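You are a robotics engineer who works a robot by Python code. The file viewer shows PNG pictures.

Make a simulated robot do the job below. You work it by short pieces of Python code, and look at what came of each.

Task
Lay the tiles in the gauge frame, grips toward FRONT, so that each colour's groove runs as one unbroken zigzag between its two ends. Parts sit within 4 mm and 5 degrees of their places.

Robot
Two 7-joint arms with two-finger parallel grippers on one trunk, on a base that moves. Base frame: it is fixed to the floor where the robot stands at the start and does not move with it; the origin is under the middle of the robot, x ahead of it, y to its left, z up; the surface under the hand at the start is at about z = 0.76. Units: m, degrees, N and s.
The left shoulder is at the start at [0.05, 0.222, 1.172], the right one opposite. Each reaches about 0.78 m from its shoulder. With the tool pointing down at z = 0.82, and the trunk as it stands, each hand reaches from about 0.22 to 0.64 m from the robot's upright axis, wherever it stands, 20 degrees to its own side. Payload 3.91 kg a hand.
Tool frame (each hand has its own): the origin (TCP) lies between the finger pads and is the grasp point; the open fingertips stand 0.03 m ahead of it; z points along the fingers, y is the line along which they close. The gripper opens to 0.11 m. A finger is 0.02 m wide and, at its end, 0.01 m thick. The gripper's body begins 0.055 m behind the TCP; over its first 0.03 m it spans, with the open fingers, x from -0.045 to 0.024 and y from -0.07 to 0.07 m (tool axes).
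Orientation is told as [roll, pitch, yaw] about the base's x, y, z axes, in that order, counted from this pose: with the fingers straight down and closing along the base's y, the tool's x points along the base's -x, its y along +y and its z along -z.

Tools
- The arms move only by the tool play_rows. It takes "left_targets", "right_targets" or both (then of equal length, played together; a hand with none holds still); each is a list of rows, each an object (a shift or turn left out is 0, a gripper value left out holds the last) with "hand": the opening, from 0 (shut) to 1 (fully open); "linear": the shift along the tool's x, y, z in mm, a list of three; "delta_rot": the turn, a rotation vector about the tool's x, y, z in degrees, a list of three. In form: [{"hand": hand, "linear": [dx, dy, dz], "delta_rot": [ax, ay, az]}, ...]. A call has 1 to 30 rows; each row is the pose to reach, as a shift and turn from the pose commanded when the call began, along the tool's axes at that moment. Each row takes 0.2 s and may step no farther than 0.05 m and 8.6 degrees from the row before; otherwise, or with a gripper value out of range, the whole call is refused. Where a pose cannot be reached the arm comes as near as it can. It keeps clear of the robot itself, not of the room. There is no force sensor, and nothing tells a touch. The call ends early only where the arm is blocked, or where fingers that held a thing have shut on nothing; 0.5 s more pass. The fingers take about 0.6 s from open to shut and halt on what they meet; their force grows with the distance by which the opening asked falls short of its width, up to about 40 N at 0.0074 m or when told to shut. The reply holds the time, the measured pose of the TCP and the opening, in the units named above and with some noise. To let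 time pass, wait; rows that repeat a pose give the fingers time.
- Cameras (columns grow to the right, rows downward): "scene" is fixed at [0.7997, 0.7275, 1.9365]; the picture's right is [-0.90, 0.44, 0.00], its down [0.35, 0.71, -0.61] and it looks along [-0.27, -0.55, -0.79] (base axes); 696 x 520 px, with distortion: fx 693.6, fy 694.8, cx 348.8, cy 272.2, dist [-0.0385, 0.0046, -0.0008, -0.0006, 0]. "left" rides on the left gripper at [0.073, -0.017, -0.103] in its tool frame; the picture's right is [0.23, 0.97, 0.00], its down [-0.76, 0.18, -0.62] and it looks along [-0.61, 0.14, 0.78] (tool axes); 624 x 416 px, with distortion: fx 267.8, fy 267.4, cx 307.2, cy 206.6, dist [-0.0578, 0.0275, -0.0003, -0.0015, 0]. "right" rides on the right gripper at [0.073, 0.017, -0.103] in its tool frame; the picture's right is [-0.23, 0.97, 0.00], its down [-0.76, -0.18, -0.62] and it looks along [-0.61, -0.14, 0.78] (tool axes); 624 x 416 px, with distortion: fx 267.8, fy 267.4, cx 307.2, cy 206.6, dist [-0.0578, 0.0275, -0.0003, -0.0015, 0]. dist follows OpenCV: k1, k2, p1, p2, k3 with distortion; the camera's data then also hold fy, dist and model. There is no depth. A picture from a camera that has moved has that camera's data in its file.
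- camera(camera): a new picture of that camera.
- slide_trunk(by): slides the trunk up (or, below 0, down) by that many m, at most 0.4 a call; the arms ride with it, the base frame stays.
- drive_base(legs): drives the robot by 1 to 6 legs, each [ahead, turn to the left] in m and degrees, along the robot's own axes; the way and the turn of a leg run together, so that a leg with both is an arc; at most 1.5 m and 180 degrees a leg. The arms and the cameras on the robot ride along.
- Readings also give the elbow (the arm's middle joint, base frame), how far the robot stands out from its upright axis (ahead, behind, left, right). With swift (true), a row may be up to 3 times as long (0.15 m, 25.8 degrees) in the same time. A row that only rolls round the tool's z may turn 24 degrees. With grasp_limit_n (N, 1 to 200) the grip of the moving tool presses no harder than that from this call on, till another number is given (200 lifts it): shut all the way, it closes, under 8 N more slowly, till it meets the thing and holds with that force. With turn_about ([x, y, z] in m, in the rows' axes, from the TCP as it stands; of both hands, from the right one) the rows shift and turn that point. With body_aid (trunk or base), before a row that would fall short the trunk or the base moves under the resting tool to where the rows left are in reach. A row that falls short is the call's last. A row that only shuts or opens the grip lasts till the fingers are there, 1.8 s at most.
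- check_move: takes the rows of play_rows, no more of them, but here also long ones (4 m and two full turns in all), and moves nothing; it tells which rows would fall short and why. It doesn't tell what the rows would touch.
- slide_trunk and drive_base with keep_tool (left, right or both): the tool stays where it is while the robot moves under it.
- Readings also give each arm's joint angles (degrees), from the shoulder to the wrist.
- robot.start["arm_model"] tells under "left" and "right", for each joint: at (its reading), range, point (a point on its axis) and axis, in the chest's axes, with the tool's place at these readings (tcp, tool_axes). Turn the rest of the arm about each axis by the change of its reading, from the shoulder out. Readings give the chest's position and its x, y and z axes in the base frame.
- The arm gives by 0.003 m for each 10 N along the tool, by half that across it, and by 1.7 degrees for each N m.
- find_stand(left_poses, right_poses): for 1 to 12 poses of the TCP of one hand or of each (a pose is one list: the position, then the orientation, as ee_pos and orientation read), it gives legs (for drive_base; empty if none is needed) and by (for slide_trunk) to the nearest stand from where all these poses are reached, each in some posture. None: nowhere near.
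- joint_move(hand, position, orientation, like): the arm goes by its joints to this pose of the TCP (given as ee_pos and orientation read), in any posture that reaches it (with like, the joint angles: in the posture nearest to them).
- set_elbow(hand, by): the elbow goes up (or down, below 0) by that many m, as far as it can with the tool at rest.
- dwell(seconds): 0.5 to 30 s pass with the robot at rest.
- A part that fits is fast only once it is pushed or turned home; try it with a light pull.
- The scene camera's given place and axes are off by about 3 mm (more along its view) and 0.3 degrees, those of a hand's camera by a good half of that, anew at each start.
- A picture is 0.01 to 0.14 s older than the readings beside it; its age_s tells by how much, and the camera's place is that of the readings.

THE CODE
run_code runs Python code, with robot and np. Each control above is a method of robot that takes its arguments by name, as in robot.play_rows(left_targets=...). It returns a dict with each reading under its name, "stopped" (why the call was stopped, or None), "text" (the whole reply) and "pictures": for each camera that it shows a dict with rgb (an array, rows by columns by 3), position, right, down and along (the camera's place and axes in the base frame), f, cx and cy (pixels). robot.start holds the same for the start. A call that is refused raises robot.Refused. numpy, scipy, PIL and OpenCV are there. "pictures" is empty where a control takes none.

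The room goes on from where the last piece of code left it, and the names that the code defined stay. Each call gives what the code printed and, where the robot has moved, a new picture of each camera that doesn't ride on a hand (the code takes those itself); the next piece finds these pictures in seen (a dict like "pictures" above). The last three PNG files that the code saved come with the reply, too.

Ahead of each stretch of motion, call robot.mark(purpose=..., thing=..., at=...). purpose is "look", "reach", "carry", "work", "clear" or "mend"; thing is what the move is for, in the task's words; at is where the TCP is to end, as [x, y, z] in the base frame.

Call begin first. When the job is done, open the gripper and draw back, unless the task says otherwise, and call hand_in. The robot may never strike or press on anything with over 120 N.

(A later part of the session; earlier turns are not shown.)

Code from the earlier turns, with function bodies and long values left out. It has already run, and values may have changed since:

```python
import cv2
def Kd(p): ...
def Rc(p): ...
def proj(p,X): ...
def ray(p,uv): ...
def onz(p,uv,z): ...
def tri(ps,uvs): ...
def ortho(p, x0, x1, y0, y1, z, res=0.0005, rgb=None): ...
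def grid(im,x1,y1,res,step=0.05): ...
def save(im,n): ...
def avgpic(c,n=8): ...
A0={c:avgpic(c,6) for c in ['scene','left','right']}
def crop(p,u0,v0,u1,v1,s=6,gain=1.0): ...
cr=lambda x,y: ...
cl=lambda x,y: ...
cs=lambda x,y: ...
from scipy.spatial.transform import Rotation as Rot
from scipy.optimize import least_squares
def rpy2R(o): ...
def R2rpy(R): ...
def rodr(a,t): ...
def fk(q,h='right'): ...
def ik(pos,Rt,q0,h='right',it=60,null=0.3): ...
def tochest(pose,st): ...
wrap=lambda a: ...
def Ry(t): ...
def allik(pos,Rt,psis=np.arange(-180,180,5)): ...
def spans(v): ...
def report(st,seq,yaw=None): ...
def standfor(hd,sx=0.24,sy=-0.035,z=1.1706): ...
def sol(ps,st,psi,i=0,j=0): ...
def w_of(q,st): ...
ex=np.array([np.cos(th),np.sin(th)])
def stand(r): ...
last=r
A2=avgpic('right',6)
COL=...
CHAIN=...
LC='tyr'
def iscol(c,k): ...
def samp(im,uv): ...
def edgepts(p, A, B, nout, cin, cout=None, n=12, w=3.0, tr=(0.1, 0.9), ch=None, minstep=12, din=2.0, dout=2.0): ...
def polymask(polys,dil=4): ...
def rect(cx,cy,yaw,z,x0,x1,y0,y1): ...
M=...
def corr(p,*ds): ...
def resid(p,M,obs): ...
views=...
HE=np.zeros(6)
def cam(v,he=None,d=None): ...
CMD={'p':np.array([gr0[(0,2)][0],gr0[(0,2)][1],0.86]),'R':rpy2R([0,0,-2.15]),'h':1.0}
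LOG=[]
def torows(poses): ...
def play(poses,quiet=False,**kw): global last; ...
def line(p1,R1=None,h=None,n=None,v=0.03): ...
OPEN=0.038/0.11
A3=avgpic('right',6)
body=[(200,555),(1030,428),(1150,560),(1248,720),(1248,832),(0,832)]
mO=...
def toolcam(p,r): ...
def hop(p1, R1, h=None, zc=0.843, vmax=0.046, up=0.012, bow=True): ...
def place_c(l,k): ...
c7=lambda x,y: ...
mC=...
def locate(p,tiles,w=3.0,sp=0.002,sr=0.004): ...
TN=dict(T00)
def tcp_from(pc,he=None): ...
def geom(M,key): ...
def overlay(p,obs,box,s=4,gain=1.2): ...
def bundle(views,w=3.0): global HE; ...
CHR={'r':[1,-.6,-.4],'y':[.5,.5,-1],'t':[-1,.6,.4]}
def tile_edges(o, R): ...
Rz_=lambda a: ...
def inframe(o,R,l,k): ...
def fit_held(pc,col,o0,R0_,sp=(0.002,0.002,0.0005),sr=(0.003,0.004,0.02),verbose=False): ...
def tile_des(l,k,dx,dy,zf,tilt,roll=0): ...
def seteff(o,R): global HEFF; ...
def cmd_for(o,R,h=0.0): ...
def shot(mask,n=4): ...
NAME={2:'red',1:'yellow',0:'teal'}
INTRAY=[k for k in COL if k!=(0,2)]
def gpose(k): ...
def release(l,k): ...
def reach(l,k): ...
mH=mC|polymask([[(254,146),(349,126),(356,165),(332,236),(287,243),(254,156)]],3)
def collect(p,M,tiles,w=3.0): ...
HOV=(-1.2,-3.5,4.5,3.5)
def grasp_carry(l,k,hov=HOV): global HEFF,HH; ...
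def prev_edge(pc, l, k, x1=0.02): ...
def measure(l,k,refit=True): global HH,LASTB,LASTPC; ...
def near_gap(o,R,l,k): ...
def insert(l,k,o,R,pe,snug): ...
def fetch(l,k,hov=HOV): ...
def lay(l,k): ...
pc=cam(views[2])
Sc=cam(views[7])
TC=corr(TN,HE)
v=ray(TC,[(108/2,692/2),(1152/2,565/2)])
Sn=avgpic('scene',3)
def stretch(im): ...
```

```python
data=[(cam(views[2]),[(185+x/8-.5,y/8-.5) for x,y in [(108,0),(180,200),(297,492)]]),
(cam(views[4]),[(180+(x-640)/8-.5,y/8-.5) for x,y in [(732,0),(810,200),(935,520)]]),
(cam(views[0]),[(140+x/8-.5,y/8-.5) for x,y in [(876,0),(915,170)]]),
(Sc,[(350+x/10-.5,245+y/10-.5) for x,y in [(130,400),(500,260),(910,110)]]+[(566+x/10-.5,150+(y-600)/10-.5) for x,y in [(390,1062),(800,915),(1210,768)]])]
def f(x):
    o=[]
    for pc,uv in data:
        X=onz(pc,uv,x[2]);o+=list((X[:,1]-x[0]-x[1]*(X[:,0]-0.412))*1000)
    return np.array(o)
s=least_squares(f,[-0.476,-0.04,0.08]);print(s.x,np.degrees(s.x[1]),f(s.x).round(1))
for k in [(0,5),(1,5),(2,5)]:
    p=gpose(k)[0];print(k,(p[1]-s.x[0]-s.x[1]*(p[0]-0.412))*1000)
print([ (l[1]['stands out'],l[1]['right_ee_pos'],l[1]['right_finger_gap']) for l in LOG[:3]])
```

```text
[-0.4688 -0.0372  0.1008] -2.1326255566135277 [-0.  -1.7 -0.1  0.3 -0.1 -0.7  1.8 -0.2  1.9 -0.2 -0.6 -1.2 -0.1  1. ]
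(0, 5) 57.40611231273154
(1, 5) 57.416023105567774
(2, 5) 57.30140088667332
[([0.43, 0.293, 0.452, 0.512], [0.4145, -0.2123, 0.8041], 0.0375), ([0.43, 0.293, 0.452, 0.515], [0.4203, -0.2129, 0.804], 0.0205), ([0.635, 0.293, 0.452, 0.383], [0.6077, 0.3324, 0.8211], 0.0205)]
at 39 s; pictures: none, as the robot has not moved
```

```python
st=stand(last)
def sideR(lean=5): return Rz_(np.radians(-2.3))@rodr([1,0,0],np.radians(-lean))@rpy2R([0,0,-90])
for lean in (0,5):
  print('lean',lean)
  o_=R2rpy(sideR(lean)).tolist()
  for nm,xy in [(k,gpose(k)[0][:2]) for k in [(1,5),(0,1),(2,5),(0,5)]]+[(('pl',)+k,place_c(*k)[0]-0.027*ex) for k in [(2,3),(2,4),(2,5),(1,2)]]:
    print(nm,[(psi,sol([xy[0],xy[1],0.82]+o_,st,psi)[0].round()[[0,5,6]].tolist()) for psi in (30,45,60)])
print(last['text'])
```

```text
lean 0
(1, 5) [(30, [-31.0, -106.0, 57.0]), (45, [-42.0, -100.0, 65.0]), (60, [-52.0, -93.0, 72.0])]
(0, 1) [(30, [-28.0, -115.0, 96.0]), (45, [-40.0, -108.0, 109.0]), (60, [-52.0, -99.0, 120.0])]
(2, 5) [(30, [-29.0, -100.0, 60.0]), (45, [-39.0, -95.0, 66.0]), (60, [-49.0, -89.0, 72.0])]
(0, 5) [(30, [-32.0, -110.0, 51.0]), (45, [-42.0, -104.0, 60.0]), (60, [-53.0, -95.0, 68.0])]
('pl', 2, 3) [(30, [21.0, -108.0, 146.0]), (45, [23.0, -102.0, 155.0]), (60, [28.0, -94.0, 162.0])]
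('pl', 2, 4) [(30, [12.0, -111.0, 141.0]), (45, [11.0, -104.0, 151.0]), (60, [13.0, -96.0, 159.0])]
('pl', 2, 5) [(30, [3.0, -112.0, 135.0]), (45, [-0.0, -105.0, 145.0]), (60, [-2.0, -96.0, 153.0])]
('pl', 1, 2) [(30, [23.0, -110.0, 160.0]), (45, [27.0, -104.0, 170.0]), (60, [34.0, -95.0, 177.0])]
lean 5
(1, 5) [(30, [-30.0, -105.0, 58.0]), (45, [-41.0, -99.0, 67.0]), (60, [-52.0, -92.0, 75.0])]
(0, 1) [(30, [-29.0, -115.0, 98.0]), (45, [-41.0, -109.0, 112.0]), (60, [-51.0, -101.0, 124.0])]
(2, 5) [(30, [-28.0, -99.0, 62.0]), (45, [-38.0, -95.0, 69.0]), (60, [-48.0, -89.0, 75.0])]
(0, 5) [(30, [-30.0, -108.0, 51.0]), (45, [-42.0, -102.0, 62.0]), (60, [-53.0, -94.0, 70.0])]
('pl', 2, 3) [(30, [24.0, -112.0, 146.0]), (45, [26.0, -106.0, 155.0]), (60, [32.0, -98.0, 162.0])]
('pl', 2, 4) [(30, [15.0, -114.0, 142.0]), (45, [15.0, -108.0, 152.0]), (60, [18.0, -100.0, 160.0])]
('pl', 2, 5) [(30, [6.0, -115.0, 136.0]), (45, [3.0, -109.0, 146.0]), (60, [3.0, -101.0, 155.0])]
('pl', 1, 2) [(30, [26.0, -114.0, 161.0]), (45, [30.0, -108.0, 170.0]), (60, [38.0, -100.0, 178.0])]
clock: 38.6
left_ee_pos: [0.1598, 0.4241, 1.0581]
left_orientation: [0.1, -0.1, 53.8]
left_finger_gap: 0.11
left_joint angles: [97.0, 38.3, -82.9, 112.7, -80.6, 98.3, -104.6]
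left_elbow: [-0.1108, 0.5099, 1.202]
right_ee_pos: [0.6045, 0.2286, 0.8076]
right_orientation: [0.1, 0.1, -1.6]
right_finger_gap: 0.0208
right_joint angles: [34.2, 36.2, -25.1, 75.1, 43.4, -96.8, 65.9]
right_elbow: [0.4673, -0.0277, 0.9778]
right joints allow a turn about the tool's z of: [160.0, -250.0]
trunk travel left (down, up): [-0.414, 0.069]
robot x, y, heading: [0.0316, 0.0447, 53.9]
stands out: [0.548, 0.293, 0.452, 0.461]
chest position: [0.0317, 0.0406, 1.1705]
chest axes: [[0.5905, 0.8071, 0.0], [-0.8071, 0.5905, 0.0001], [0.0, -0.0001, 1.0]]
at 39 s; pictures: none, as the robot has not moved
```

```python
LEAN=3
def gpose_s(k):
    a=np.radians(-2.3);F=Rz_(a);R=sideR(LEAN)
    tip=np.array([M[k,'x'],M[k,'y'],M['zt']])+F@np.array([M['gx'],0.0015,0.0033])
    return tip-R[:,2]*0.03,R
def Hnom_s(k):
    p,R=gpose_s(k);return R.T@(np.array([M[k,'x'],M[k,'y'],M['zt']])-p),R.T@Rz_(np.radians(-2.3))
keep=HEFF;HEFF=Hnom_s((1,5));print(HEFF)
up=np.array([0,0,0.038])
for key,pl in (((1,5),(2,3)),((2,5),(2,5)),((0,5),(1,2))):
    p,R=gpose_s(key);a=cmd_for(*tile_des(*pl,*HOV));b=cmd_for(*tile_des(*pl,0,0,-7,0))
    ps=[(CMD['p']+up,CMD['R'],0),(p+up,R,0),(p,R,0),(p+up,R,0),(a[0]+up*.6,a[1],0),a,b]
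    print(key,p,robot.check_move(right_targets=torows(ps))['text'])
HEFF=keep
```

```text
(array([-0.0013,  0.0271,  0.0334]), array([[-0.    ,  0.9986, -0.0523],
       [ 1.    ,  0.    , -0.    ],
       [-0.    , -0.0523, -0.9986]]))
(1, 5) [ 0.4904 -0.4107  0.8062] every row is in reach
(2, 5) [ 0.5723 -0.4139  0.8062] every row is in reach
(0, 5) [ 0.4085 -0.4077  0.8062] every row is in reach
at 39 s; pictures: scene
```

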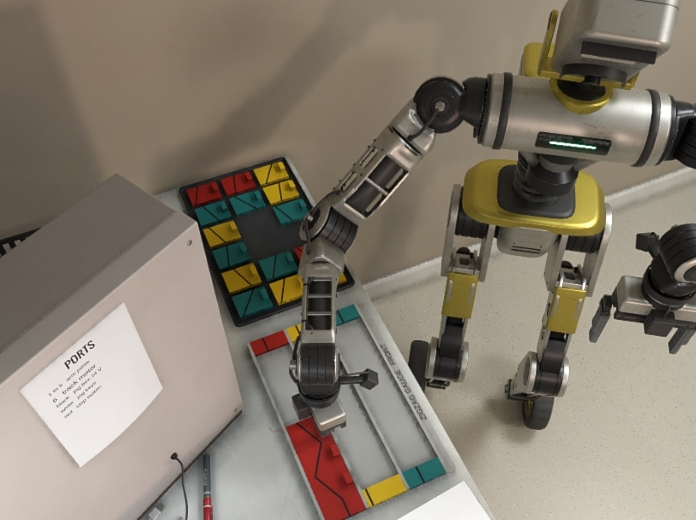

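```python
def fmask(gap,dil=2):
    TC=corr(TN,HE);polys=[np.array(body)/2]
    for s in (1,-1):
        for (t,z0,z1,w) in ((0.0125,0.0,0.0302,0.0102),(0.0165,-0.056,0.004,0.0102)):
            X=np.array([[x,s*(gap/2+0.0004+y),z] for x in (-w,w) for y in (0,t) for z in (z0,z1)])
            polys.append(cv2.convexHull(proj(TC,X).astype(np.float32))[:,0])
    return polymask(polys,dil)
OPEN_S=0.028/0.11
mOs=fmask(0.028,4);mCs=fmask(0.0102,2)
def turn_early(path,R0_,R1,p0,p1,frac=0.88):
    rv=Rot.from_matrix(R0_.T@R1).as_rotvec();D=p1[1]-p0[1]
    return [(p,R0_@Rot.from_rotvec(rv*min(1,max(0,(p[1]-p0[1])/D/frac))).as_matrix(),h) for p,R,h in path]
def reach_s(l,k):
    key=CHAIN[l][k];p,R=gpose_s(key)
    path=turn_early(hop(p,R,h=OPEN_S,zc=0.838,up=0.012),CMD['R'],R,CMD['p'],p)
    t=robot.check_move(right_targets=torows(path))['text']
    assert 'every row is in reach' in t,t
    robot.mark(purpose='reach',thing='%s tile %d'%(NAME[l],k+1),at=p.tolist())
    play(path)
    B=shot(mOs);pc=locate(B,INTRAY,sp=0.0015,sr=0.003);a,b=tcp_from(pc)
    off=(b.T@(np.array([M[key,'x'],M[key,'y'],M['zt']])-a)-Hnom_s(key)[0])*1000
    print('  at grip: tcp-cmd',((a-CMD['p'])*1000).round(2),R2rpy(b).round(2),'tile in tool, off nominal',off.round(2))
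    return B,off
release(2,2)
B,off=reach_s(2,3)
im=cv2.resize(np.clip(B['rgb']*1.3,0,255).astype(np.uint8),None,fx=2,fy=2,interpolation=cv2.INTER_CUBIC)
cs_,_=cv2.findContours(cv2.resize(mOs,None,fx=2,fy=2,interpolation=0),0,1);cv2.drawContours(im,cs_,-1,(0,255,0),1);save(im,'a.png')
```

```text
t 43.5 pos [0.4906, -0.4104, 0.8066] err [0.2 0.3 0.4] ori [-0.1, -3.0, -92.0] gap 0.0277 q [-49.6, 22.2, 81.0, 82.3, 49.4, -91.5, 72.5] chest z 1.1728
code15:32: RuntimeWarning: invalid value encountered in cast
  if 'mask' in p: ok&=p['mask'][np.clip(m[:,1].round().astype(int),0,H-1),np.clip(m[:,0].round().astype(int),0,W-1)]==0
  at grip: tcp-cmd [-0.35 -0.54 -0.52] [ -0.06  -2.9  -92.09] tile in tool, off nominal [ 0.37  0.36 -0.57]
at 44 s; pictures: scene, a.png
```

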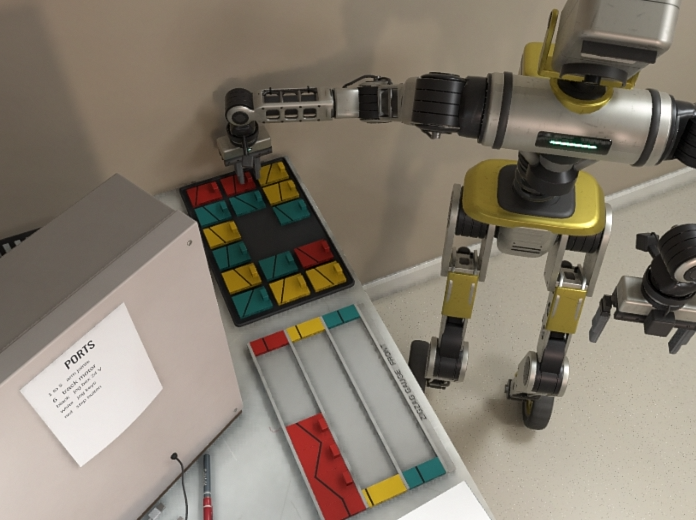

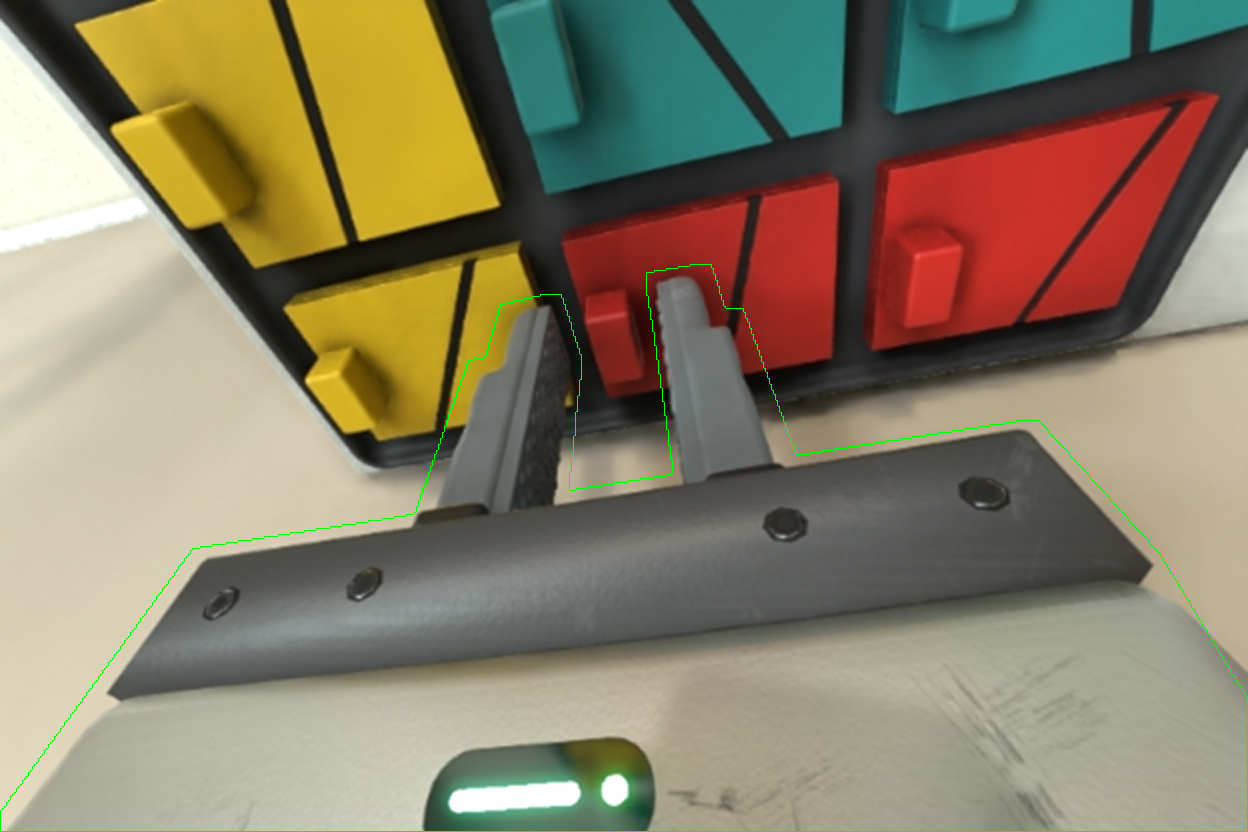

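```python
import warnings;warnings.filterwarnings('ignore')
SIDE=True
_te=tile_edges
def tile_edges(o,R):
    if not SIDE: return _te(o,R)
    L,W,tt=M['L']/2,M['W']/2,M['tt'];P=lambda x,y,z:o+R@np.array([x,y,z])
    return {'nb':(P(-L,W,-tt),P(L,W,-tt),R[:,1]),'f':(P(L,-W,0),P(L,W,0),R[:,0]),
            'l':(P(-0.002,-W,0),P(L,-W,0),-R[:,1]),'r':(P(-L,W,0),P(-L,W-0.014,0),-R[:,0])}
mCn,mOn,mHn=mC,mO,mH
def heldmask():
    TC=corr(TN,HE);X=np.array([HH[0]+HH[1]@np.array([x*M['L']/2,y*M['W']/2,z]) for x in (-1,1) for y in (-1,1) for z in (0,-M['tt'])])
    return mC|polymask([cv2.convexHull(proj(TC,X).astype(np.float32))[:,0]],3)
def setmode(s):
    global SIDE,mC,mO,mH,OPEN
    SIDE=s;mC,mO,mH,OPEN=(mCs,mOs,mH,OPEN_S) if s else (mCn,mOn,mHn,0.038/0.11)
def grasp_carry(l,k,hov=HOV):
    global HH,HEFF,mH
    key=CHAIN[l][k]
    r=play([(CMD['p'],CMD['R'],0.0)],quiet=True);g=r['right_finger_gap']
    assert (0.008<g<0.0125) if SIDE else (0.018<g<0.023),r['text']
    INTRAY.remove(key)
    B=shot(mC);pc=locate(B,INTRAY,sp=0.001,sr=0.002)
    o,R=fit_held(pc,COL[key],np.array([M[key,'x'],M[key,'y'],M['zt']]),Rz_(M[key,'a']),sp=(.002,.002,.0004),verbose=True)
    a,b=tcp_from(pc);HH=(b.T@(o-a),b.T@R);HEFF=HH;mH=heldmask()
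    print('  in hand',(HH[0]*1000).round(2),'gap',g)
    p,R,_=cmd_for(*tile_des(l,k,*hov));path=hop(p,R,zc=0.845)
    t=robot.check_move(right_targets=torows(path))['text']
    assert 'every row is in reach' in t,t
    robot.mark(purpose='carry',thing='%s tile %d'%(NAME[l],k+1),at=cmd_for(*tile_des(l,k,0,0,-7,0))[0].tolist())
    play(path)
def prev_edge(pc,l,k):
    c,e1,e2=place_c(l,k);e1=np.r_[e1,0];e2=np.r_[e2,0];o=np.r_[c,M['fz']]+e2*M['W']/2;g=e2*0.00028*k
    A=o+g+e1*(-M['L']/2+0.002);Bp=o+g+e1*(-M['L']/2+(0.068 if SIDE else 0.02))
    t,m,nr=edgepts(dict(pc,mask=mC),A,Bp,-e2,LC[l],None,n=10,w=3,ch=CHR[LC[l]])
    if len(t)<3: return None
    y=(onz(pc,m,M['fz'])-o)@e2*1000
    return float(np.median(y)),float(y.std()),len(y)
setmode(True)
grasp_carry(2,3)
o,R,cn,ang=measure(2,3);pe=prev_edge(LASTPC,2,3);print(pe)
save(overlay(LASTPC,collect(LASTPC,M,INTRAY,2.0),(0,0,624,290),2),'a.png')
save(crop(LASTB,250,60,450,220,6,1.1),'b.png')
```

```text
held [-0.32 -0.21 -0.04] [-0.04  0.01  0.19] bias 0.05 [('nb', 20, 0.04, 0.1), ('f', 14, -0.03, 0.06), ('l', 8, 0.07, 0.07), ('r', 5, -0.11, 0.06)]
  in hand [-1.22 26.99 33.  ] gap 0.0107
t 48.1 pos [0.5992, 0.1738, 0.8226] err [ 0.7  1.4 -0.7] ori [-3.6, -2.9, -91.5] gap 0.0107 q [26.6, 39.9, -15.8, 82.6, 45.2, -104.9, 153.2] chest z 1.173
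  held [-0.    0.27 -0.22] [-0.02  0.03  0.  ] bias -0.21 [('nb', 20, 0.01, 0.09), ('f', 14, -0.05, 0.09), ('l', 8, 0.03, 0.1), ('r', 5, -0.17, 0.08)]
  tcp-cmd [-1.    0.05 -0.56] far-left bottom corner [-2.37 -2.97  3.64] centre [-1.75 -3.11 12.83] angles [0.   3.59 0.23]
(2.3332592676179704, 0.04166940952812397, 4)
at 48 s; pictures: scene, a.png, b.png
```

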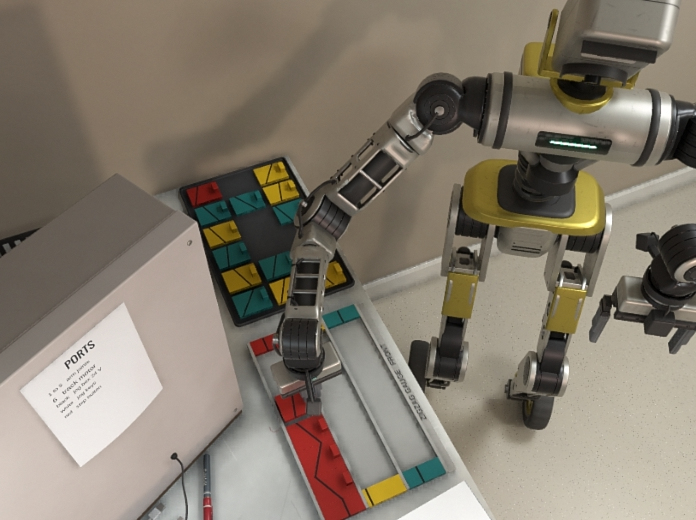

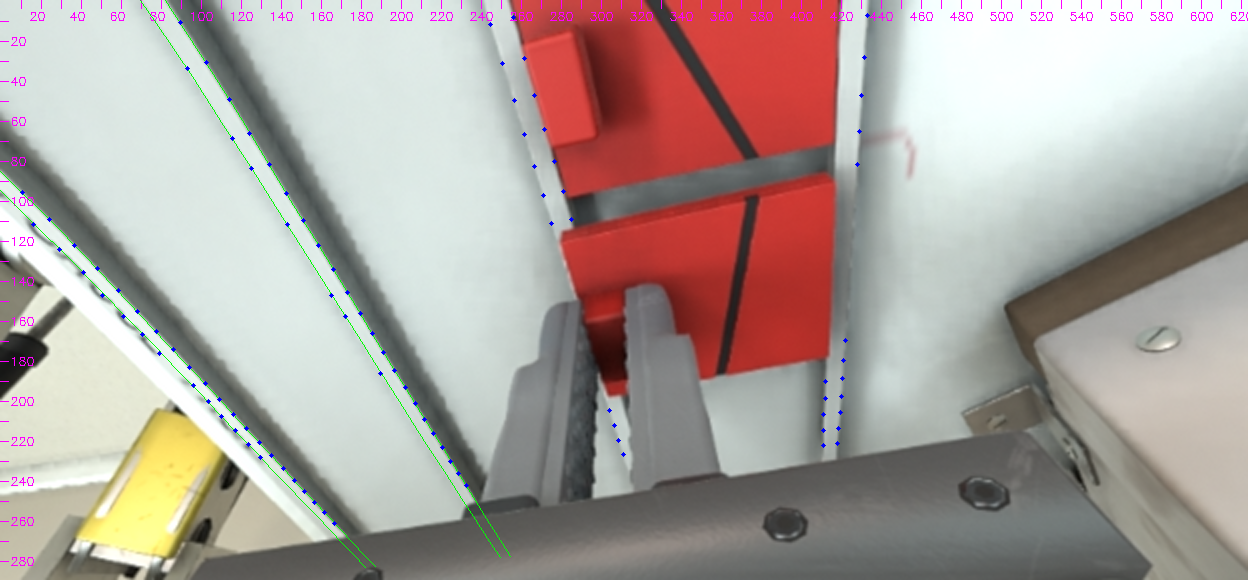

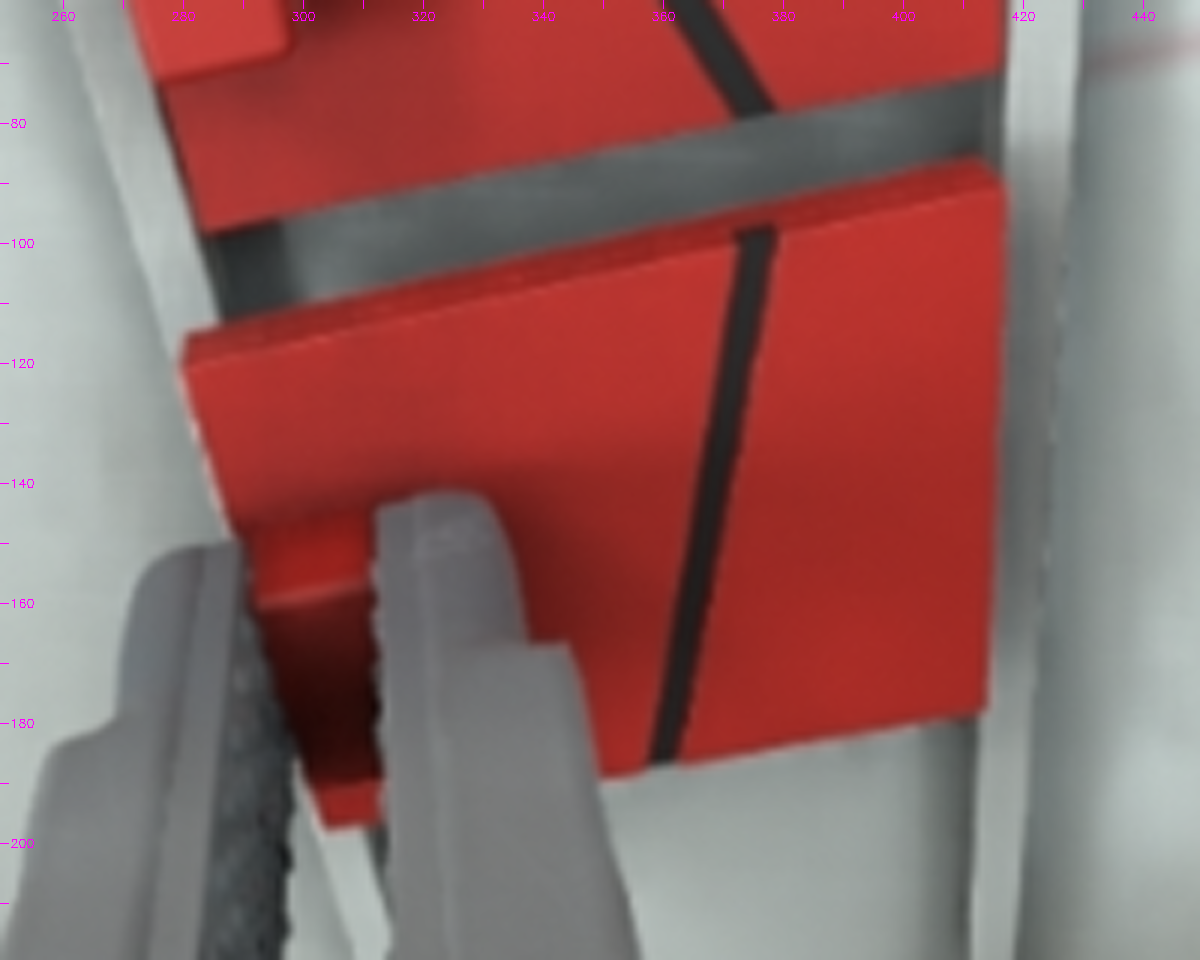

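```python
def prev_edge(pc,l,k):
    c,e1,e2=place_c(l,k);e1=np.r_[e1,0];e2=np.r_[e2,0];o=np.r_[c,M['fz']]+e2*M['W']/2;g=e2*0.00035*k
    A=o+g+e1*(-M['L']/2+0.002);Bp=o+g+e1*(-M['L']/2+(0.068 if SIDE else 0.02))
    t,m,nr=edgepts(dict(pc,mask=mC),A,Bp,-e2,LC[l],None,n=16 if SIDE else 10,w=7 if SIDE else 3.5,ch=CHR[LC[l]])
    if len(t)<3: return None
    y=(onz(pc,m,M['fz'])-o)@e2*1000
    return float(np.median(y)),float(np.median(np.abs(y-np.median(y)))),len(y)
def measure(l,k,refit=True,anchor=True):
    global HH,LASTB,LASTPC
    B=shot(mH);pc=locate(B,INTRAY,sp=0.0012,sr=0.0025)
    if SIDE and anchor:
        pe=prev_edge(pc,l,k);print('  raw previous edge',pe)
        pc['position']=pc['position']+np.r_[place_c(l,k)[2],0]*(0.35*k-pe[0])/1000
    a,b=tcp_from(pc);o,R=a+b@HH[0],b@HH[1]
    if refit:
        o,R=fit_held(dict(pc,mask=mC),LC[l],o,R,sp=(.002,.002,.0004),verbose=True);HH=(b.T@(o-a),b.T@R)
    c,e1,e2=place_c(l,k);F=Rz_(M['fa'])
    cn=F.T@(o+R@np.array([M['L']/2,M['W']/2,-M['tt']])-np.r_[c,M['fz']])*1000-[M['L']*500,M['W']*500,0]
    ang=Rot.from_matrix(F.T@R).as_rotvec(degrees=True)
    print('  tcp-cmd',((a-CMD['p'])*1000).round(2),'far-left bottom corner',cn.round(2),'centre',inframe(o,R,l,k)[0].round(2),'angles',ang.round(2))
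    LASTB,LASTPC=B,pc
    return o,R,cn,ang
def insert(l,k,o,R,pe,snug):
    seteff(o,R)
    play([cmd_for(*tile_des(l,k,*s)) for s in [(-1.8,pe-3.2,1.2,3.5),(-1.4,pe-2.2,-2.3,3.5),(0.4,pe-1.6,-3.0,3.5)]],quiet=True)
    o,R,cn,ang=measure(l,k,refit=False);g=near_gap(o,R,l,k);print('  near gap, height',g)
    assert cn[2]<-1.0 and min(g[0][0],g[1][0])>-0.4 and abs(ang[1]-3.5)<0.8,'not dipped in as planned'
    seteff(o,R);ex_=[] if min(g[0][0],g[1][0])>0.3 else [(0.4,pe-1.4,cn[2]-0.2,3.4)]
    play([cmd_for(*tile_des(l,k,*s)) for s in ex_+[(0.2,pe-1.0,-4.8,1.8),(0.0,snug+0.4,-6.1,0.1),(-0.1,snug+0.6,-7.3,0)]])
    o,R,cn,ang=measure(l,k,refit=False,anchor=False)
    return inframe(o,R,l,k)[0],ang
o,R,cn,ang=measure(2,3,refit=False)
c_,ang=insert(2,3,o,R,1.05,1.05)
save(crop(LASTB,250,60,450,220,6,1.1),'b.png')
```

```text
raw previous edge (2.365281293130445, 0.03027484350589038, 15)
  tcp-cmd [-1.05 -1.26 -0.56] far-left bottom corner [-2.37 -4.27  3.64] centre [-1.75 -4.41 12.83] angles [0.01 3.6  0.23]
  raw previous edge (2.4807055261396878, 0.04939089455178314, 16)
  tcp-cmd [-1.6  -0.74 -0.34] far-left bottom corner [-0.15 -0.24 -2.87] centre [ 0.25 -0.11  6.29] angles [ 0.09  3.61 -0.23]
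  near gap, height [[0.43, 1.56], [0.21, 1.49]]
t 50.0 pos [0.5981, 0.1784, 0.8079] err [-0.7  0.3 -0.6] ori [0.1, -3.2, -92.1] gap 0.0107 q [25.6, 38.8, -17.6, 83.1, 41.1, -101.7, 154.9] chest z 1.173
  tcp-cmd [-1.77  0.11 -0.31] far-left bottom corner [-0.2   2.34 -7.05] centre [-0.23  2.38 -0.07] angles [-0.2  -0.18 -0.02]
at 50 s; pictures: scene, b.png
```

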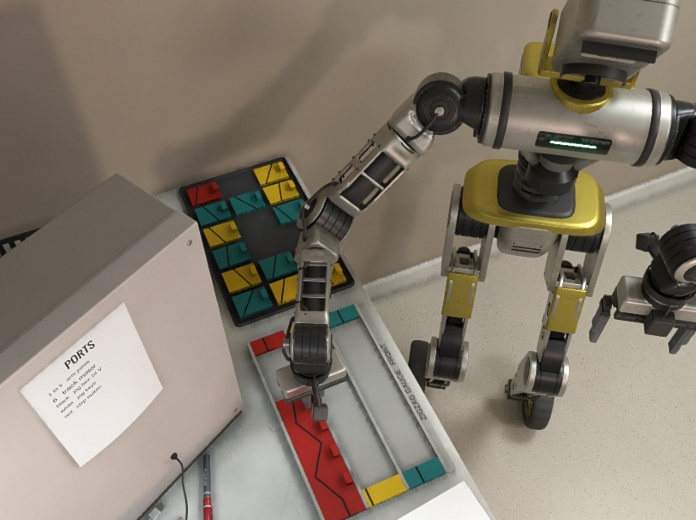

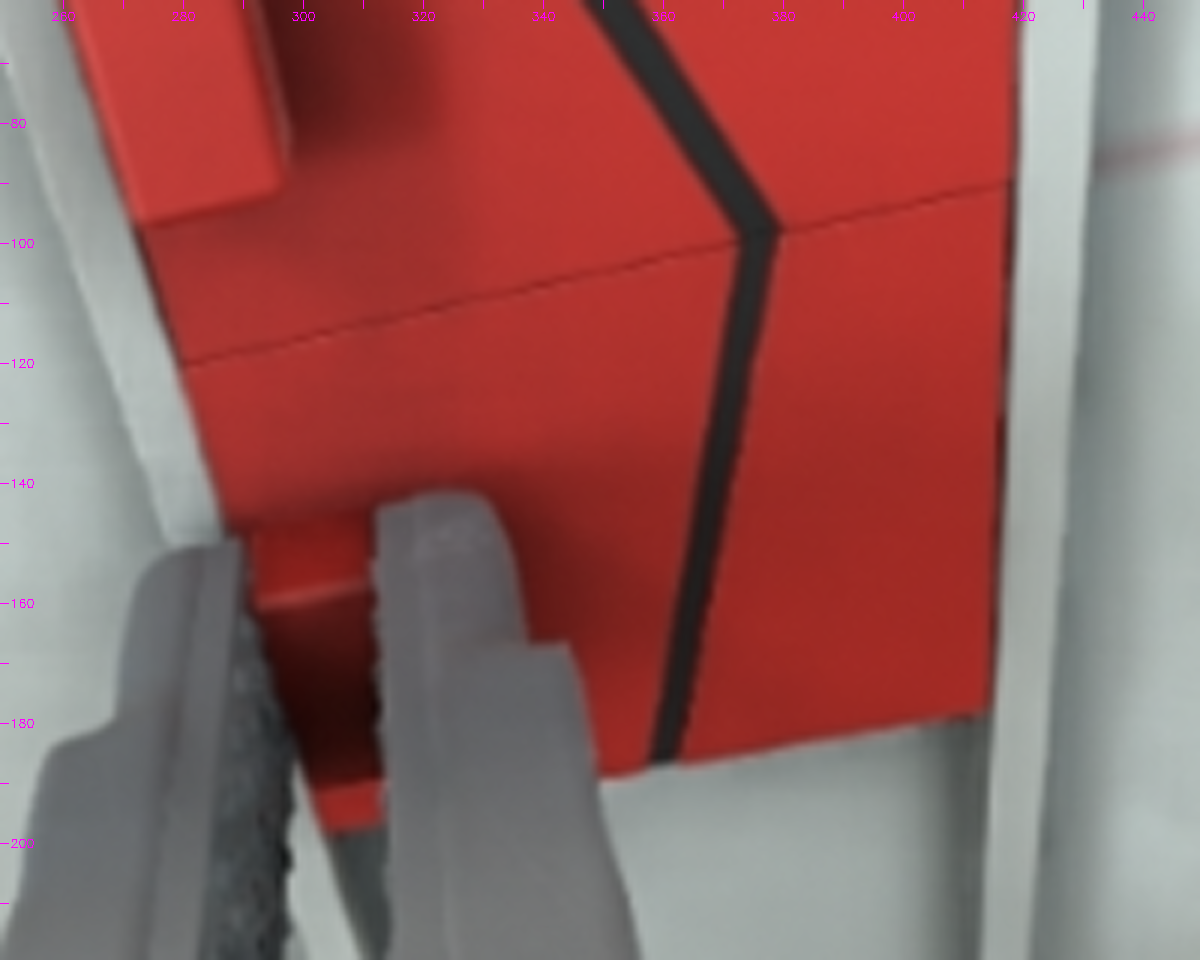

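```python
def reach(l,k):
    key=CHAIN[l][k];p,R=gpose(key);path=hop(p,R,h=OPEN,zc=0.838,up=0.012,vmax=VM)
    t=robot.check_move(right_targets=torows(path))['text']
    assert 'every row is in reach' in t,t
    robot.mark(purpose='reach',thing='%s tile %d'%(NAME[l],k+1),at=p.tolist())
    play(path)
    B=shot(mO);pc=locate(B,INTRAY,sp=0.0015,sr=0.003);a,b=tcp_from(pc)
    off=b.T@(np.array([M[key,'x'],M[key,'y'],M['zt']])-a)*1000-[-23.7,0,32.5]
    print('  at grip: tcp-cmd',((a-CMD['p'])*1000).round(2),R2rpy(b).round(2),'tile in tool, off nominal',off.round(2))
    return B,off
VM=0.046
def fetch(l,k,hov=None):
    if hov is None: hov=(-0.6,-3.5+0.35*k,4.8,3.5)
    B,off=reach_s(l,k) if SIDE else reach(l,k)
    assert np.abs(off).max()<2.2,off
    grasp_carry(l,k,hov)
    o,R,cn,ang=measure(l,k);pe=prev_edge(LASTPC,l,k);print('  previous edge',pe)
    assert np.abs(cn-hov[:3]).max()<2.8 and abs(ang[2])<1 and pe is not None and abs(pe[0]-0.35*k)<1.5
    return B,o,R,pe[0]
def lay(l,k):
    print(NAME[l],k+1)
    B,o,R,pe=fetch(l,k);B1=LASTB
    c_,ang=insert(l,k,o,R,pe,max(pe,0.3*k))
    save(np.vstack([np.hstack([crop(B,210,80,430,250,3,1.3),crop(LASTB,210,80,430,250,3,1.1)]),cv2.resize(crop(B1,0,0,624,290,2,1.0),(1320,613))]),'t%d%d.png'%(l,k))
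    assert abs(c_[2])<1.3 and np.abs(ang).max()<1.0,'not seated'
release(2,3);lay(2,4)
```

```text
red 5
t 53.7 pos [0.4193, -0.1408, 0.8059] err [ 0.7  1.  -0.3] ori [0.1, -3.2, -92.0] gap 0.0275 q [-55.8, 13.9, 45.7, 134.5, 40.7, -94.0, 126.6] chest z 1.1712
  at grip: tcp-cmd [-1.21  0.07  0.15] [  0.16  -3.19 -92.08] tile in tool, off nominal [-0.01  1.11  0.24]
  held [-1.21  0.19 -0.06] [-0.03  0.   -0.16] bias 0.01 [('nb', 20, 0.03, 0.09), ('f', 14, -0.03, 0.08), ('l', 7, 0.06, 0.08), ('r', 5, -0.06, 0.04)]
  in hand [-1.09 27.   33.36] gap 0.0108
t 57.1 pos [0.5971, 0.1212, 0.8241] err [0.  1.6 0.1] ori [-3.2, -3.2, -92.0] gap 0.0108 q [15.5, 43.9, -6.5, 91.0, 46.6, -105.9, 151.8] chest z 1.1714
  raw previous edge (1.5031465940609834, 0.03416679281776891, 15)
  held [ 0.01  0.14 -0.24] [-0.03  0.03 -0.07] bias -0.22 [('nb', 20, 0.01, 0.07), ('f', 14, -0.07, 0.07), ('l', 7, 0.05, 0.04), ('r', 5, -0.21, 0.08)]
  tcp-cmd [-1.89 -1.12 -0.65] far-left bottom corner [-2.24 -3.22  4.1 ] centre [-1.81 -3.17 13.14] angles [-0.07  3.3  -0.07]
  previous edge (1.4008739641388763, 0.0339579928335898, 15)
  raw previous edge (1.9298896743680665, 0.07035334737130983, 16)
  tcp-cmd [-2.15 -1.43  0.05] far-left bottom corner [-0.02 -0.46 -2.5 ] centre [ 0.51 -0.47  6.74] angles [0.07 3.72 0.01]
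  near gap, height [[0.57, 2.07], [0.57, 2.0]]
t 59.1 pos [0.5982, 0.1248, 0.8093] err [ 0.9 -0.2  0.8] ori [-0.1, -3.0, -92.2] gap 0.0108 q [14.6, 42.9, -8.1, 91.0, 42.9, -102.5, 152.5] chest z 1.1714
  tcp-cmd [-1.41  0.15 -0.09] far-left bottom corner [ 0.57  3.52 -7.38] centre [ 0.54  3.57 -0.34] angles [ 0.01  0.06 -0.09]
at 59 s; pictures: scene, t24.png
```

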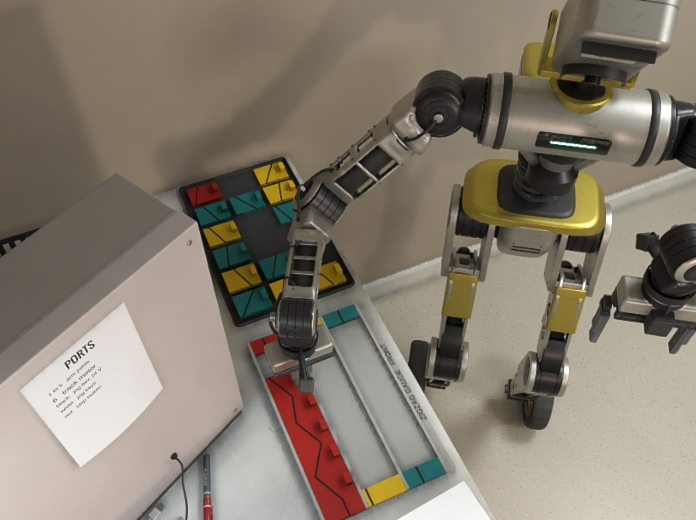

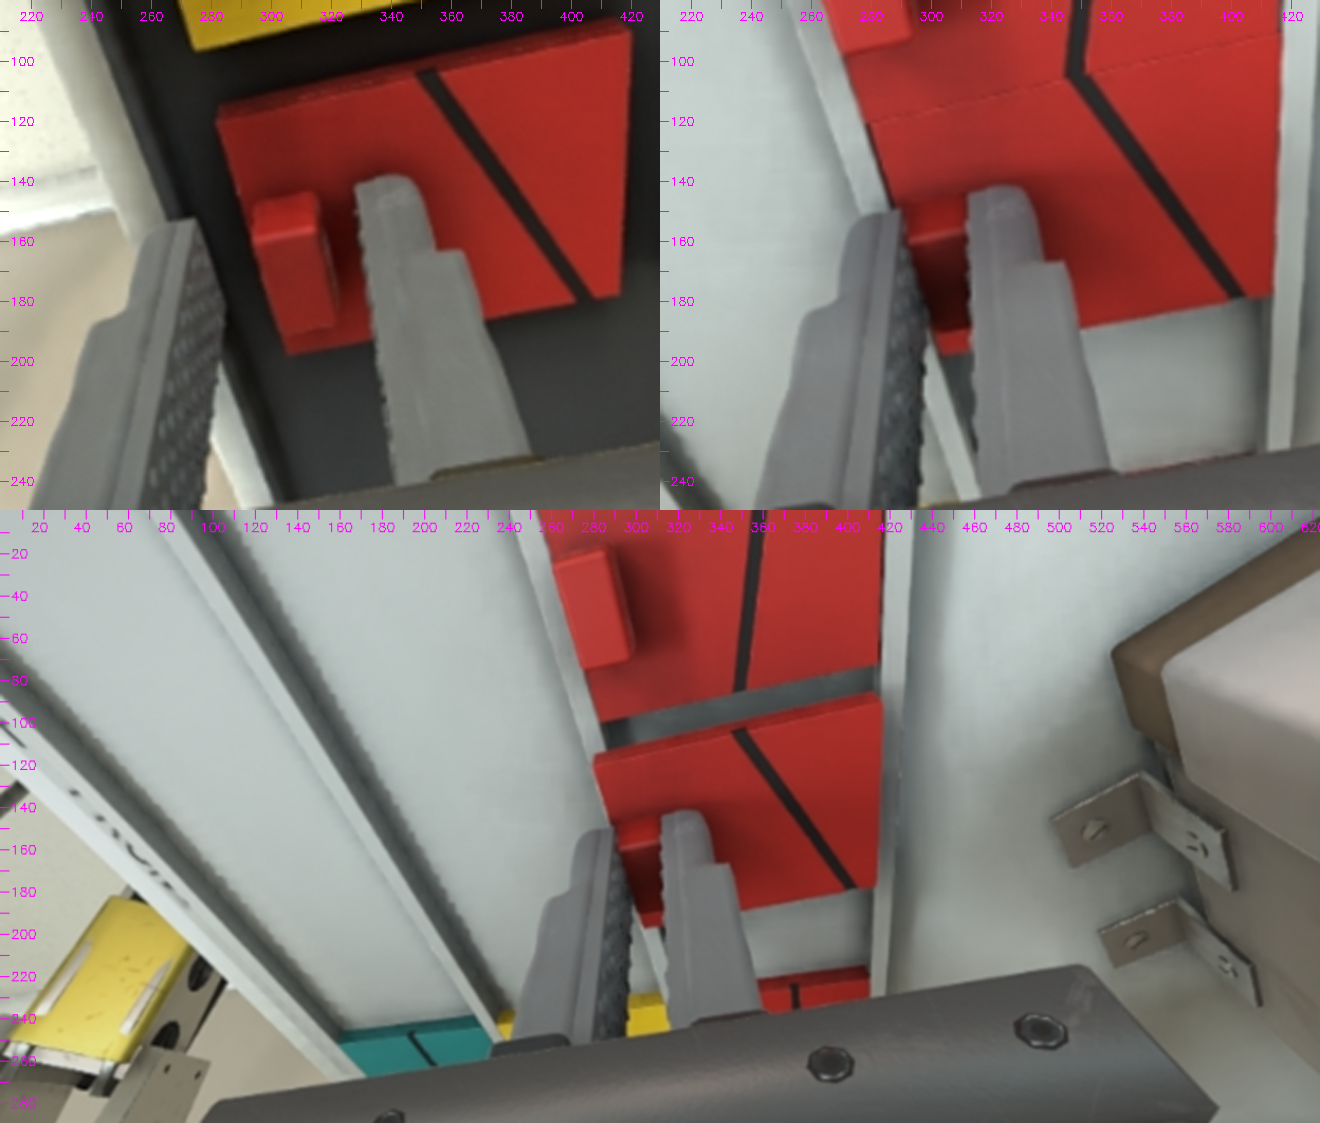

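```python
release(2,4)
HOVL=(-0.3,0.2,4.8,3.0,3.0)
print('red 6')
B,o,R,pe=fetch(2,5,HOVL)
def end_edge(pc,l):
    out=[]
    for ll_ in range(3):
        A,Bp,no=geom(M,('end',(ll_,-1)))['r']
        t,m,nr=edgepts(pc,A,Bp,no,LC[ll_],None,n=14,w=5,ch=CHR[LC[ll_]])
        if len(t)>2: out.append((ll_,round(float(np.median((onz(pc,m,M['fz'])-A)@-no*1000)),2),len(t)))
    return out
print('outer edge of right blocks, off model (+y)',end_edge(LASTPC,2))
save(overlay(LASTPC,collect(LASTPC,M,INTRAY,2.0),(0,0,624,290),2),'a.png')
Sn=avgpic('scene',4);Sc2=corr(Sn,views[7]['d'])
for nm,pc in (('start',Sc),('now',Sc2)):
    obs=[x for x in collect(pc,M,[],2.0)]
    def f(x):
        Mx=dict(M);Mx['fx']+=x[0];Mx['fy']+=x[1];Mx['fa']+=x[2];return resid(pc,Mx,obs)
    print(nm,least_squares(f,np.zeros(3),x_scale=0.002,loss='cauchy').x*1000)
```

```text
red 6
t 63.4 pos [0.573, -0.4135, 0.8054] err [ 0.7  0.4 -0.8] ori [-0.1, -3.0, -92.2] gap 0.0277 q [-49.0, 38.8, 73.9, 63.9, 54.2, -85.9, 74.5] chest z 1.1713
  at grip: tcp-cmd [-0.38 -0.16 -0.82] [ -0.04  -2.97 -92.19] tile in tool, off nominal [ 0.06  0.39 -0.85]
  held [-0.65 -0.19 -0.08] [-0.05 -0.    0.08] bias 0.03 [('nb', 20, 0.02, 0.1), ('f', 14, -0.05, 0.09), ('l', 7, 0.15, 0.09), ('r', 5, -0.13, 0.05)]
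  in hand [-1.11 27.   32.21] gap 0.0108
t 67.7 pos [0.5964, 0.0687, 0.8228] err [ 1.2 -1.1 -0.8] ori [-2.8, -5.6, -92.0] gap 0.0108 q [6.1, 50.6, -2.4, 95.9, 51.0, -104.3, 152.1] chest z 1.1712
  raw previous edge (2.4622826911278057, 0.0216752947070864, 16)
  held [-0.    0.18 -0.2 ] [-0.04  0.03 -0.02] bias -0.14 [('nb', 20, 0.03, 0.09), ('f', 14, -0.07, 0.06), ('l', 7, 0.11, 0.16), ('r', 5, -0.19, 0.06)]
  tcp-cmd [-1.49 -1.62 -0.07] far-left bottom corner [-1.5  -1.38  4.78] centre [-1.13 -0.89 14.84] angles [-2.88  2.8  -0.11]
  previous edge (1.7501139812580206, 0.021337266004810784, 16)
outer edge of right blocks, off model (+y) [(0, -0.49, 14), (1, -0.6, 3), (2, -0.39, 7)]
start [ 0.0875 -0.0268  0.4759]
now [ 0.165  -0.0336  0.7353]
at 68 s; pictures: scene, a.png
```

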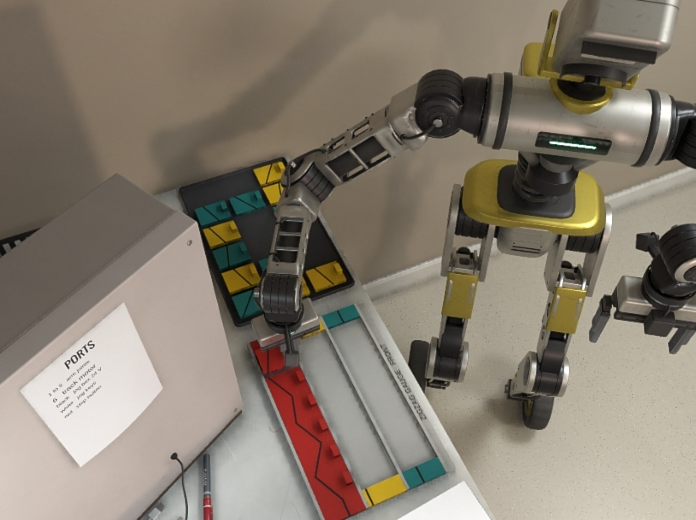

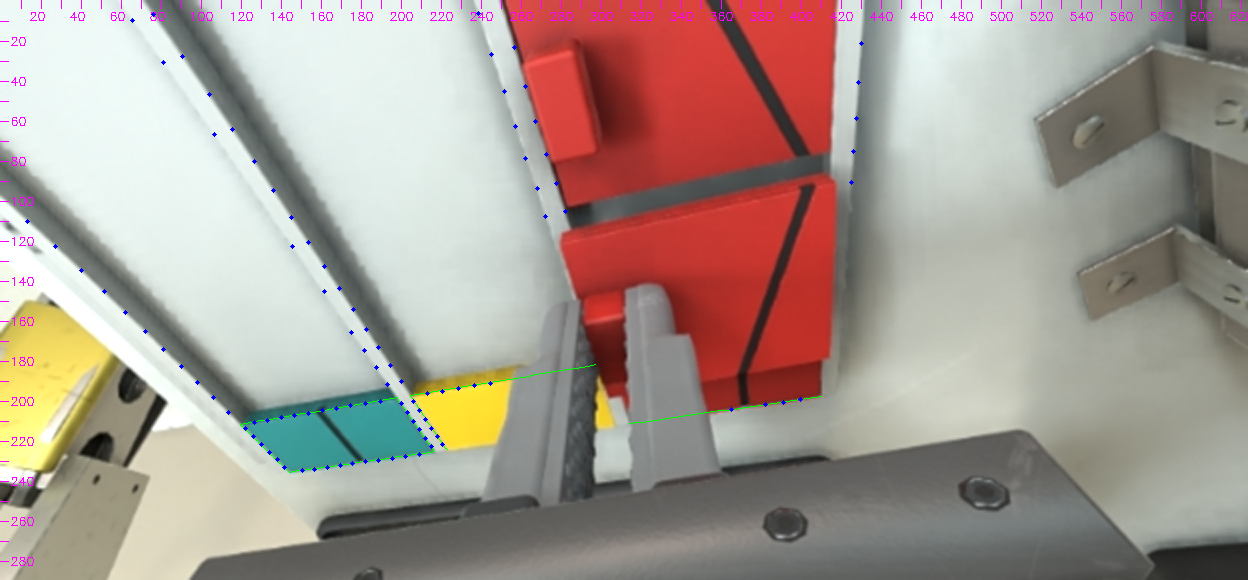

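```python
def insert_last(l,o,R,pe):
    k=5;seteff(o,R)
    play([cmd_for(*tile_des(l,k,*s)) for s in [(-1.5,pe-2.6,1.5,3,3),(-1.3,pe-2.0,-1.7,3,3),(0.4,pe-0.9,-2.3,3,3)]],quiet=True)
    o,R,cn,ang=measure(l,k,refit=False,anchor=False);g=near_gap(o,R,l,k);print('  near gap, height',g,prev_edge(LASTPC,l,k))
    assert cn[2]<-0.7 and min(g[0][0],g[1][0])>-0.4 and abs(ang[1]-3)<0.8 and cn[1]>-0.3,'not dipped in as planned'
    seteff(o,R);y=float(np.clip(cn[1],1.0,1.5));ex_=[] if (min(g[0][0],g[1][0])>0.3 and cn[1]>0.4) else [(0.4,y,cn[2]-0.2,2.9,2.9)]
    play([cmd_for(*tile_des(l,k,*s)) for s in ex_+[(0.25,y,-4.3,1.6,1.6),(0.05,y,-6.1,0.2,0.1),(-0.1,y,-7.3,0,0)]])
    o,R,cn,ang=measure(l,k,refit=False,anchor=False)
    return inframe(o,R,l,k)[0],ang
c_,ang=insert_last(2,o,R,pe)
save(crop(LASTB,250,60,450,220,6,1.1),'b.png')
```

```text
tcp-cmd [-1.41 -1.51  0.37] far-left bottom corner [ 0.35  1.06 -1.98] centre [0.98 1.33 8.39] angles [-3.29  2.99  0.38]
  near gap, height [[0.89, 1.7], [1.32, 4.8]] (2.521276272158188, 0.07827010143795077, 16)
t 69.5 pos [0.595, 0.0699, 0.8067] err [ 0.5 -0.  -0.3] ori [-0.2, -2.7, -92.1] gap 0.0108 q [1.8, 49.8, -0.6, 97.3, 49.0, -98.5, 151.8] chest z 1.1712
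  tcp-cmd [-1.05 -0.79  0.35] far-left bottom corner [ 0.18  1.94 -7.19] centre [ 0.18  1.93 -0.23] angles [ 0.27  0.14 -0.05]
at 69 s; pictures: scene, b.png
```

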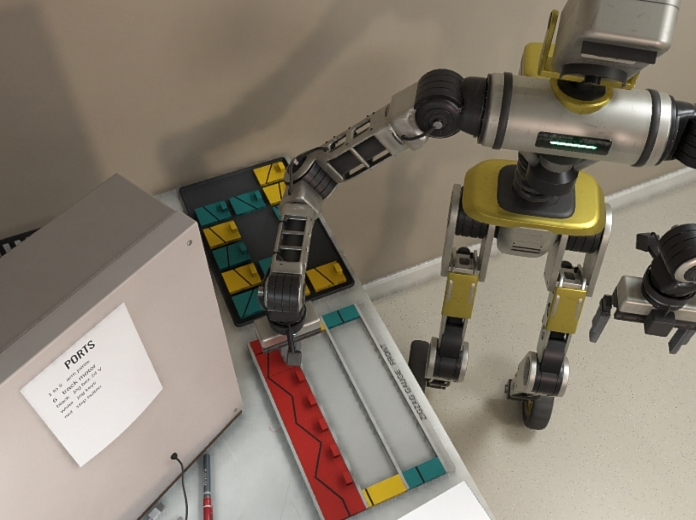

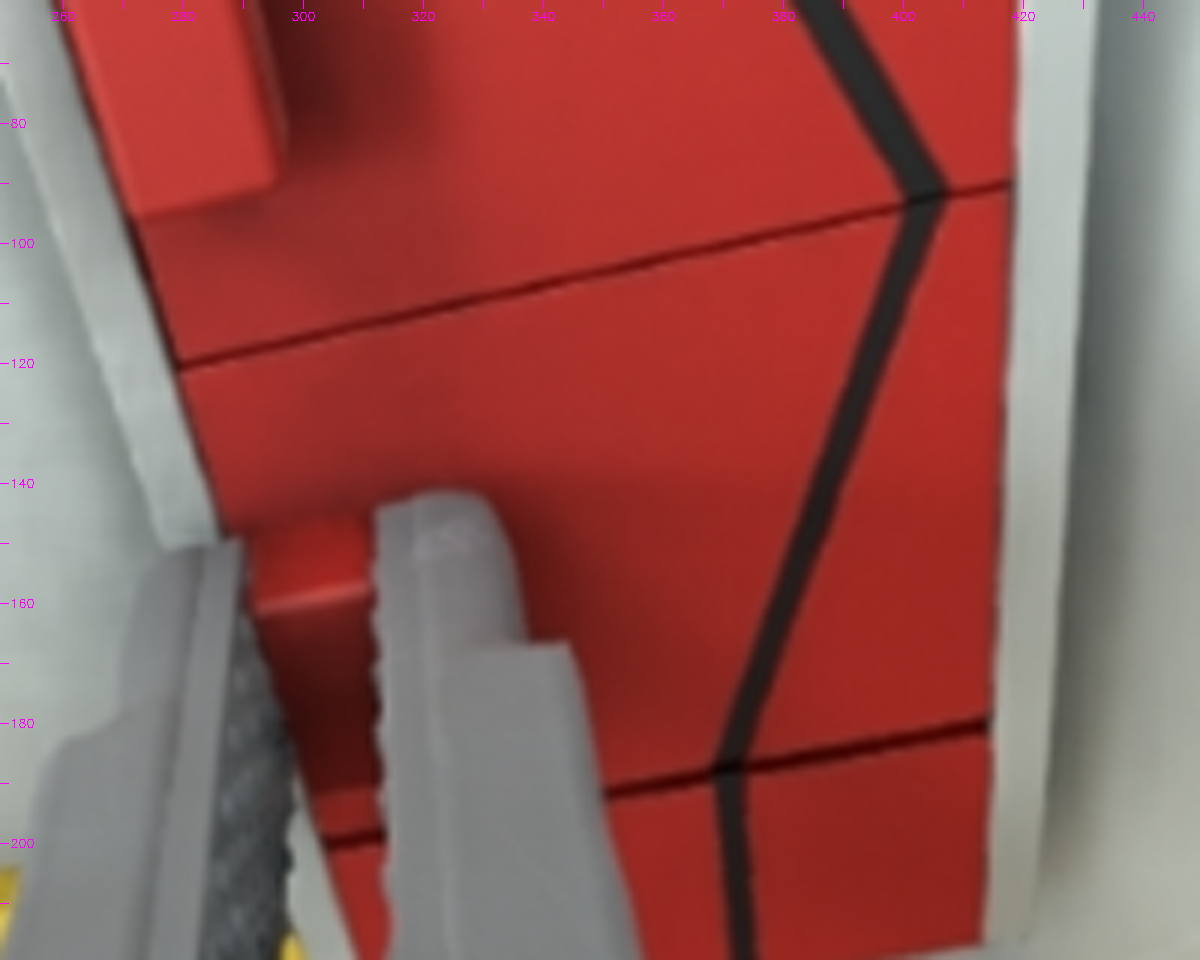

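```python
Bo=release(2,5);save(crop(Bo,200,40,480,240,4,1.1),'a.png')
setmode(False)
VM=np.linalg.norm((gpose((1,0))[0]-CMD['p'])[:2])*8.2/90
lay(1,0)
VM=0.046
```

```text
yellow 1
t 73.6 pos [0.5069, -0.0815, 0.8064] err [0.5 0.6 0.6] ori [0.2, -0.1, -2.5] gap 0.0376 q [-49.5, 40.6, 37.7, 121.5, 53.2, -87.8, 53.0] chest z 1.1714
  at grip: tcp-cmd [ 0.06  0.93 -0.26] [ 0.25 -0.01 -2.44] tile in tool, off nominal [ 0.11 -0.52  0.09]
  held [0.32 0.09 0.06] [ 0.   -0.06 -0.39] bias 0.09 [('nb', 20, 0.02, 0.07), ('f', 13, 0.03, 0.05), ('l', 8, -0.06, 0.11), ('r', 5, -0.05, 0.13)]
  in hand [-23.9    0.    32.54] gap 0.0208
t 77.6 pos [0.5316, 0.3339, 0.8237] err [ 0.1 -0.8  0.6] ori [0.0, 3.7, -2.1] gap 0.0208 q [46.9, 22.9, -36.6, 65.1, 44.5, -97.9, 76.2] chest z 1.1722
  held [-0.47 -0.28  0.07] [ 0.01 -0.19 -0.38] bias 0.14 [('nb', 20, 0.1, 0.22), ('f', 13, 0.09, 0.1), ('l', 8, -0.15, 0.12), ('r', 4, -0.8, 0.07)]
  tcp-cmd [-0.27  0.09  0.28] far-left bottom corner [-1.24 -3.95  5.12] centre [-0.97 -3.67 14.23] angles [ 0.11  3.53 -0.49]
  previous edge (0.02512042109799377, 0.029211309651311274, 10)
  tcp-cmd [-0.81  0.49 -0.44] far-left bottom corner [-0.22 -1.15 -3.78] centre [ 0.29 -1.16  5.38] angles [0.05 3.58 0.01]
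  near gap, height [[0.35, 0.61], [0.36, 0.56]]
t 79.4 pos [0.5288, 0.3383, 0.8083] err [-2.2 -0.2  0.3] ori [-0.5, 0.1, -1.5] gap 0.0208 q [46.2, 21.8, -38.9, 64.5, 40.9, -95.3, 76.9] chest z 1.1722
  tcp-cmd [-0.79 -0.24 -0.22] far-left bottom corner [ 0.02 -0.32 -7.02] centre [ 0.03 -0.32  0.06] angles [-0.41 -0.19  0.07]
at 79 s; pictures: scene, a.png, t10.png
```

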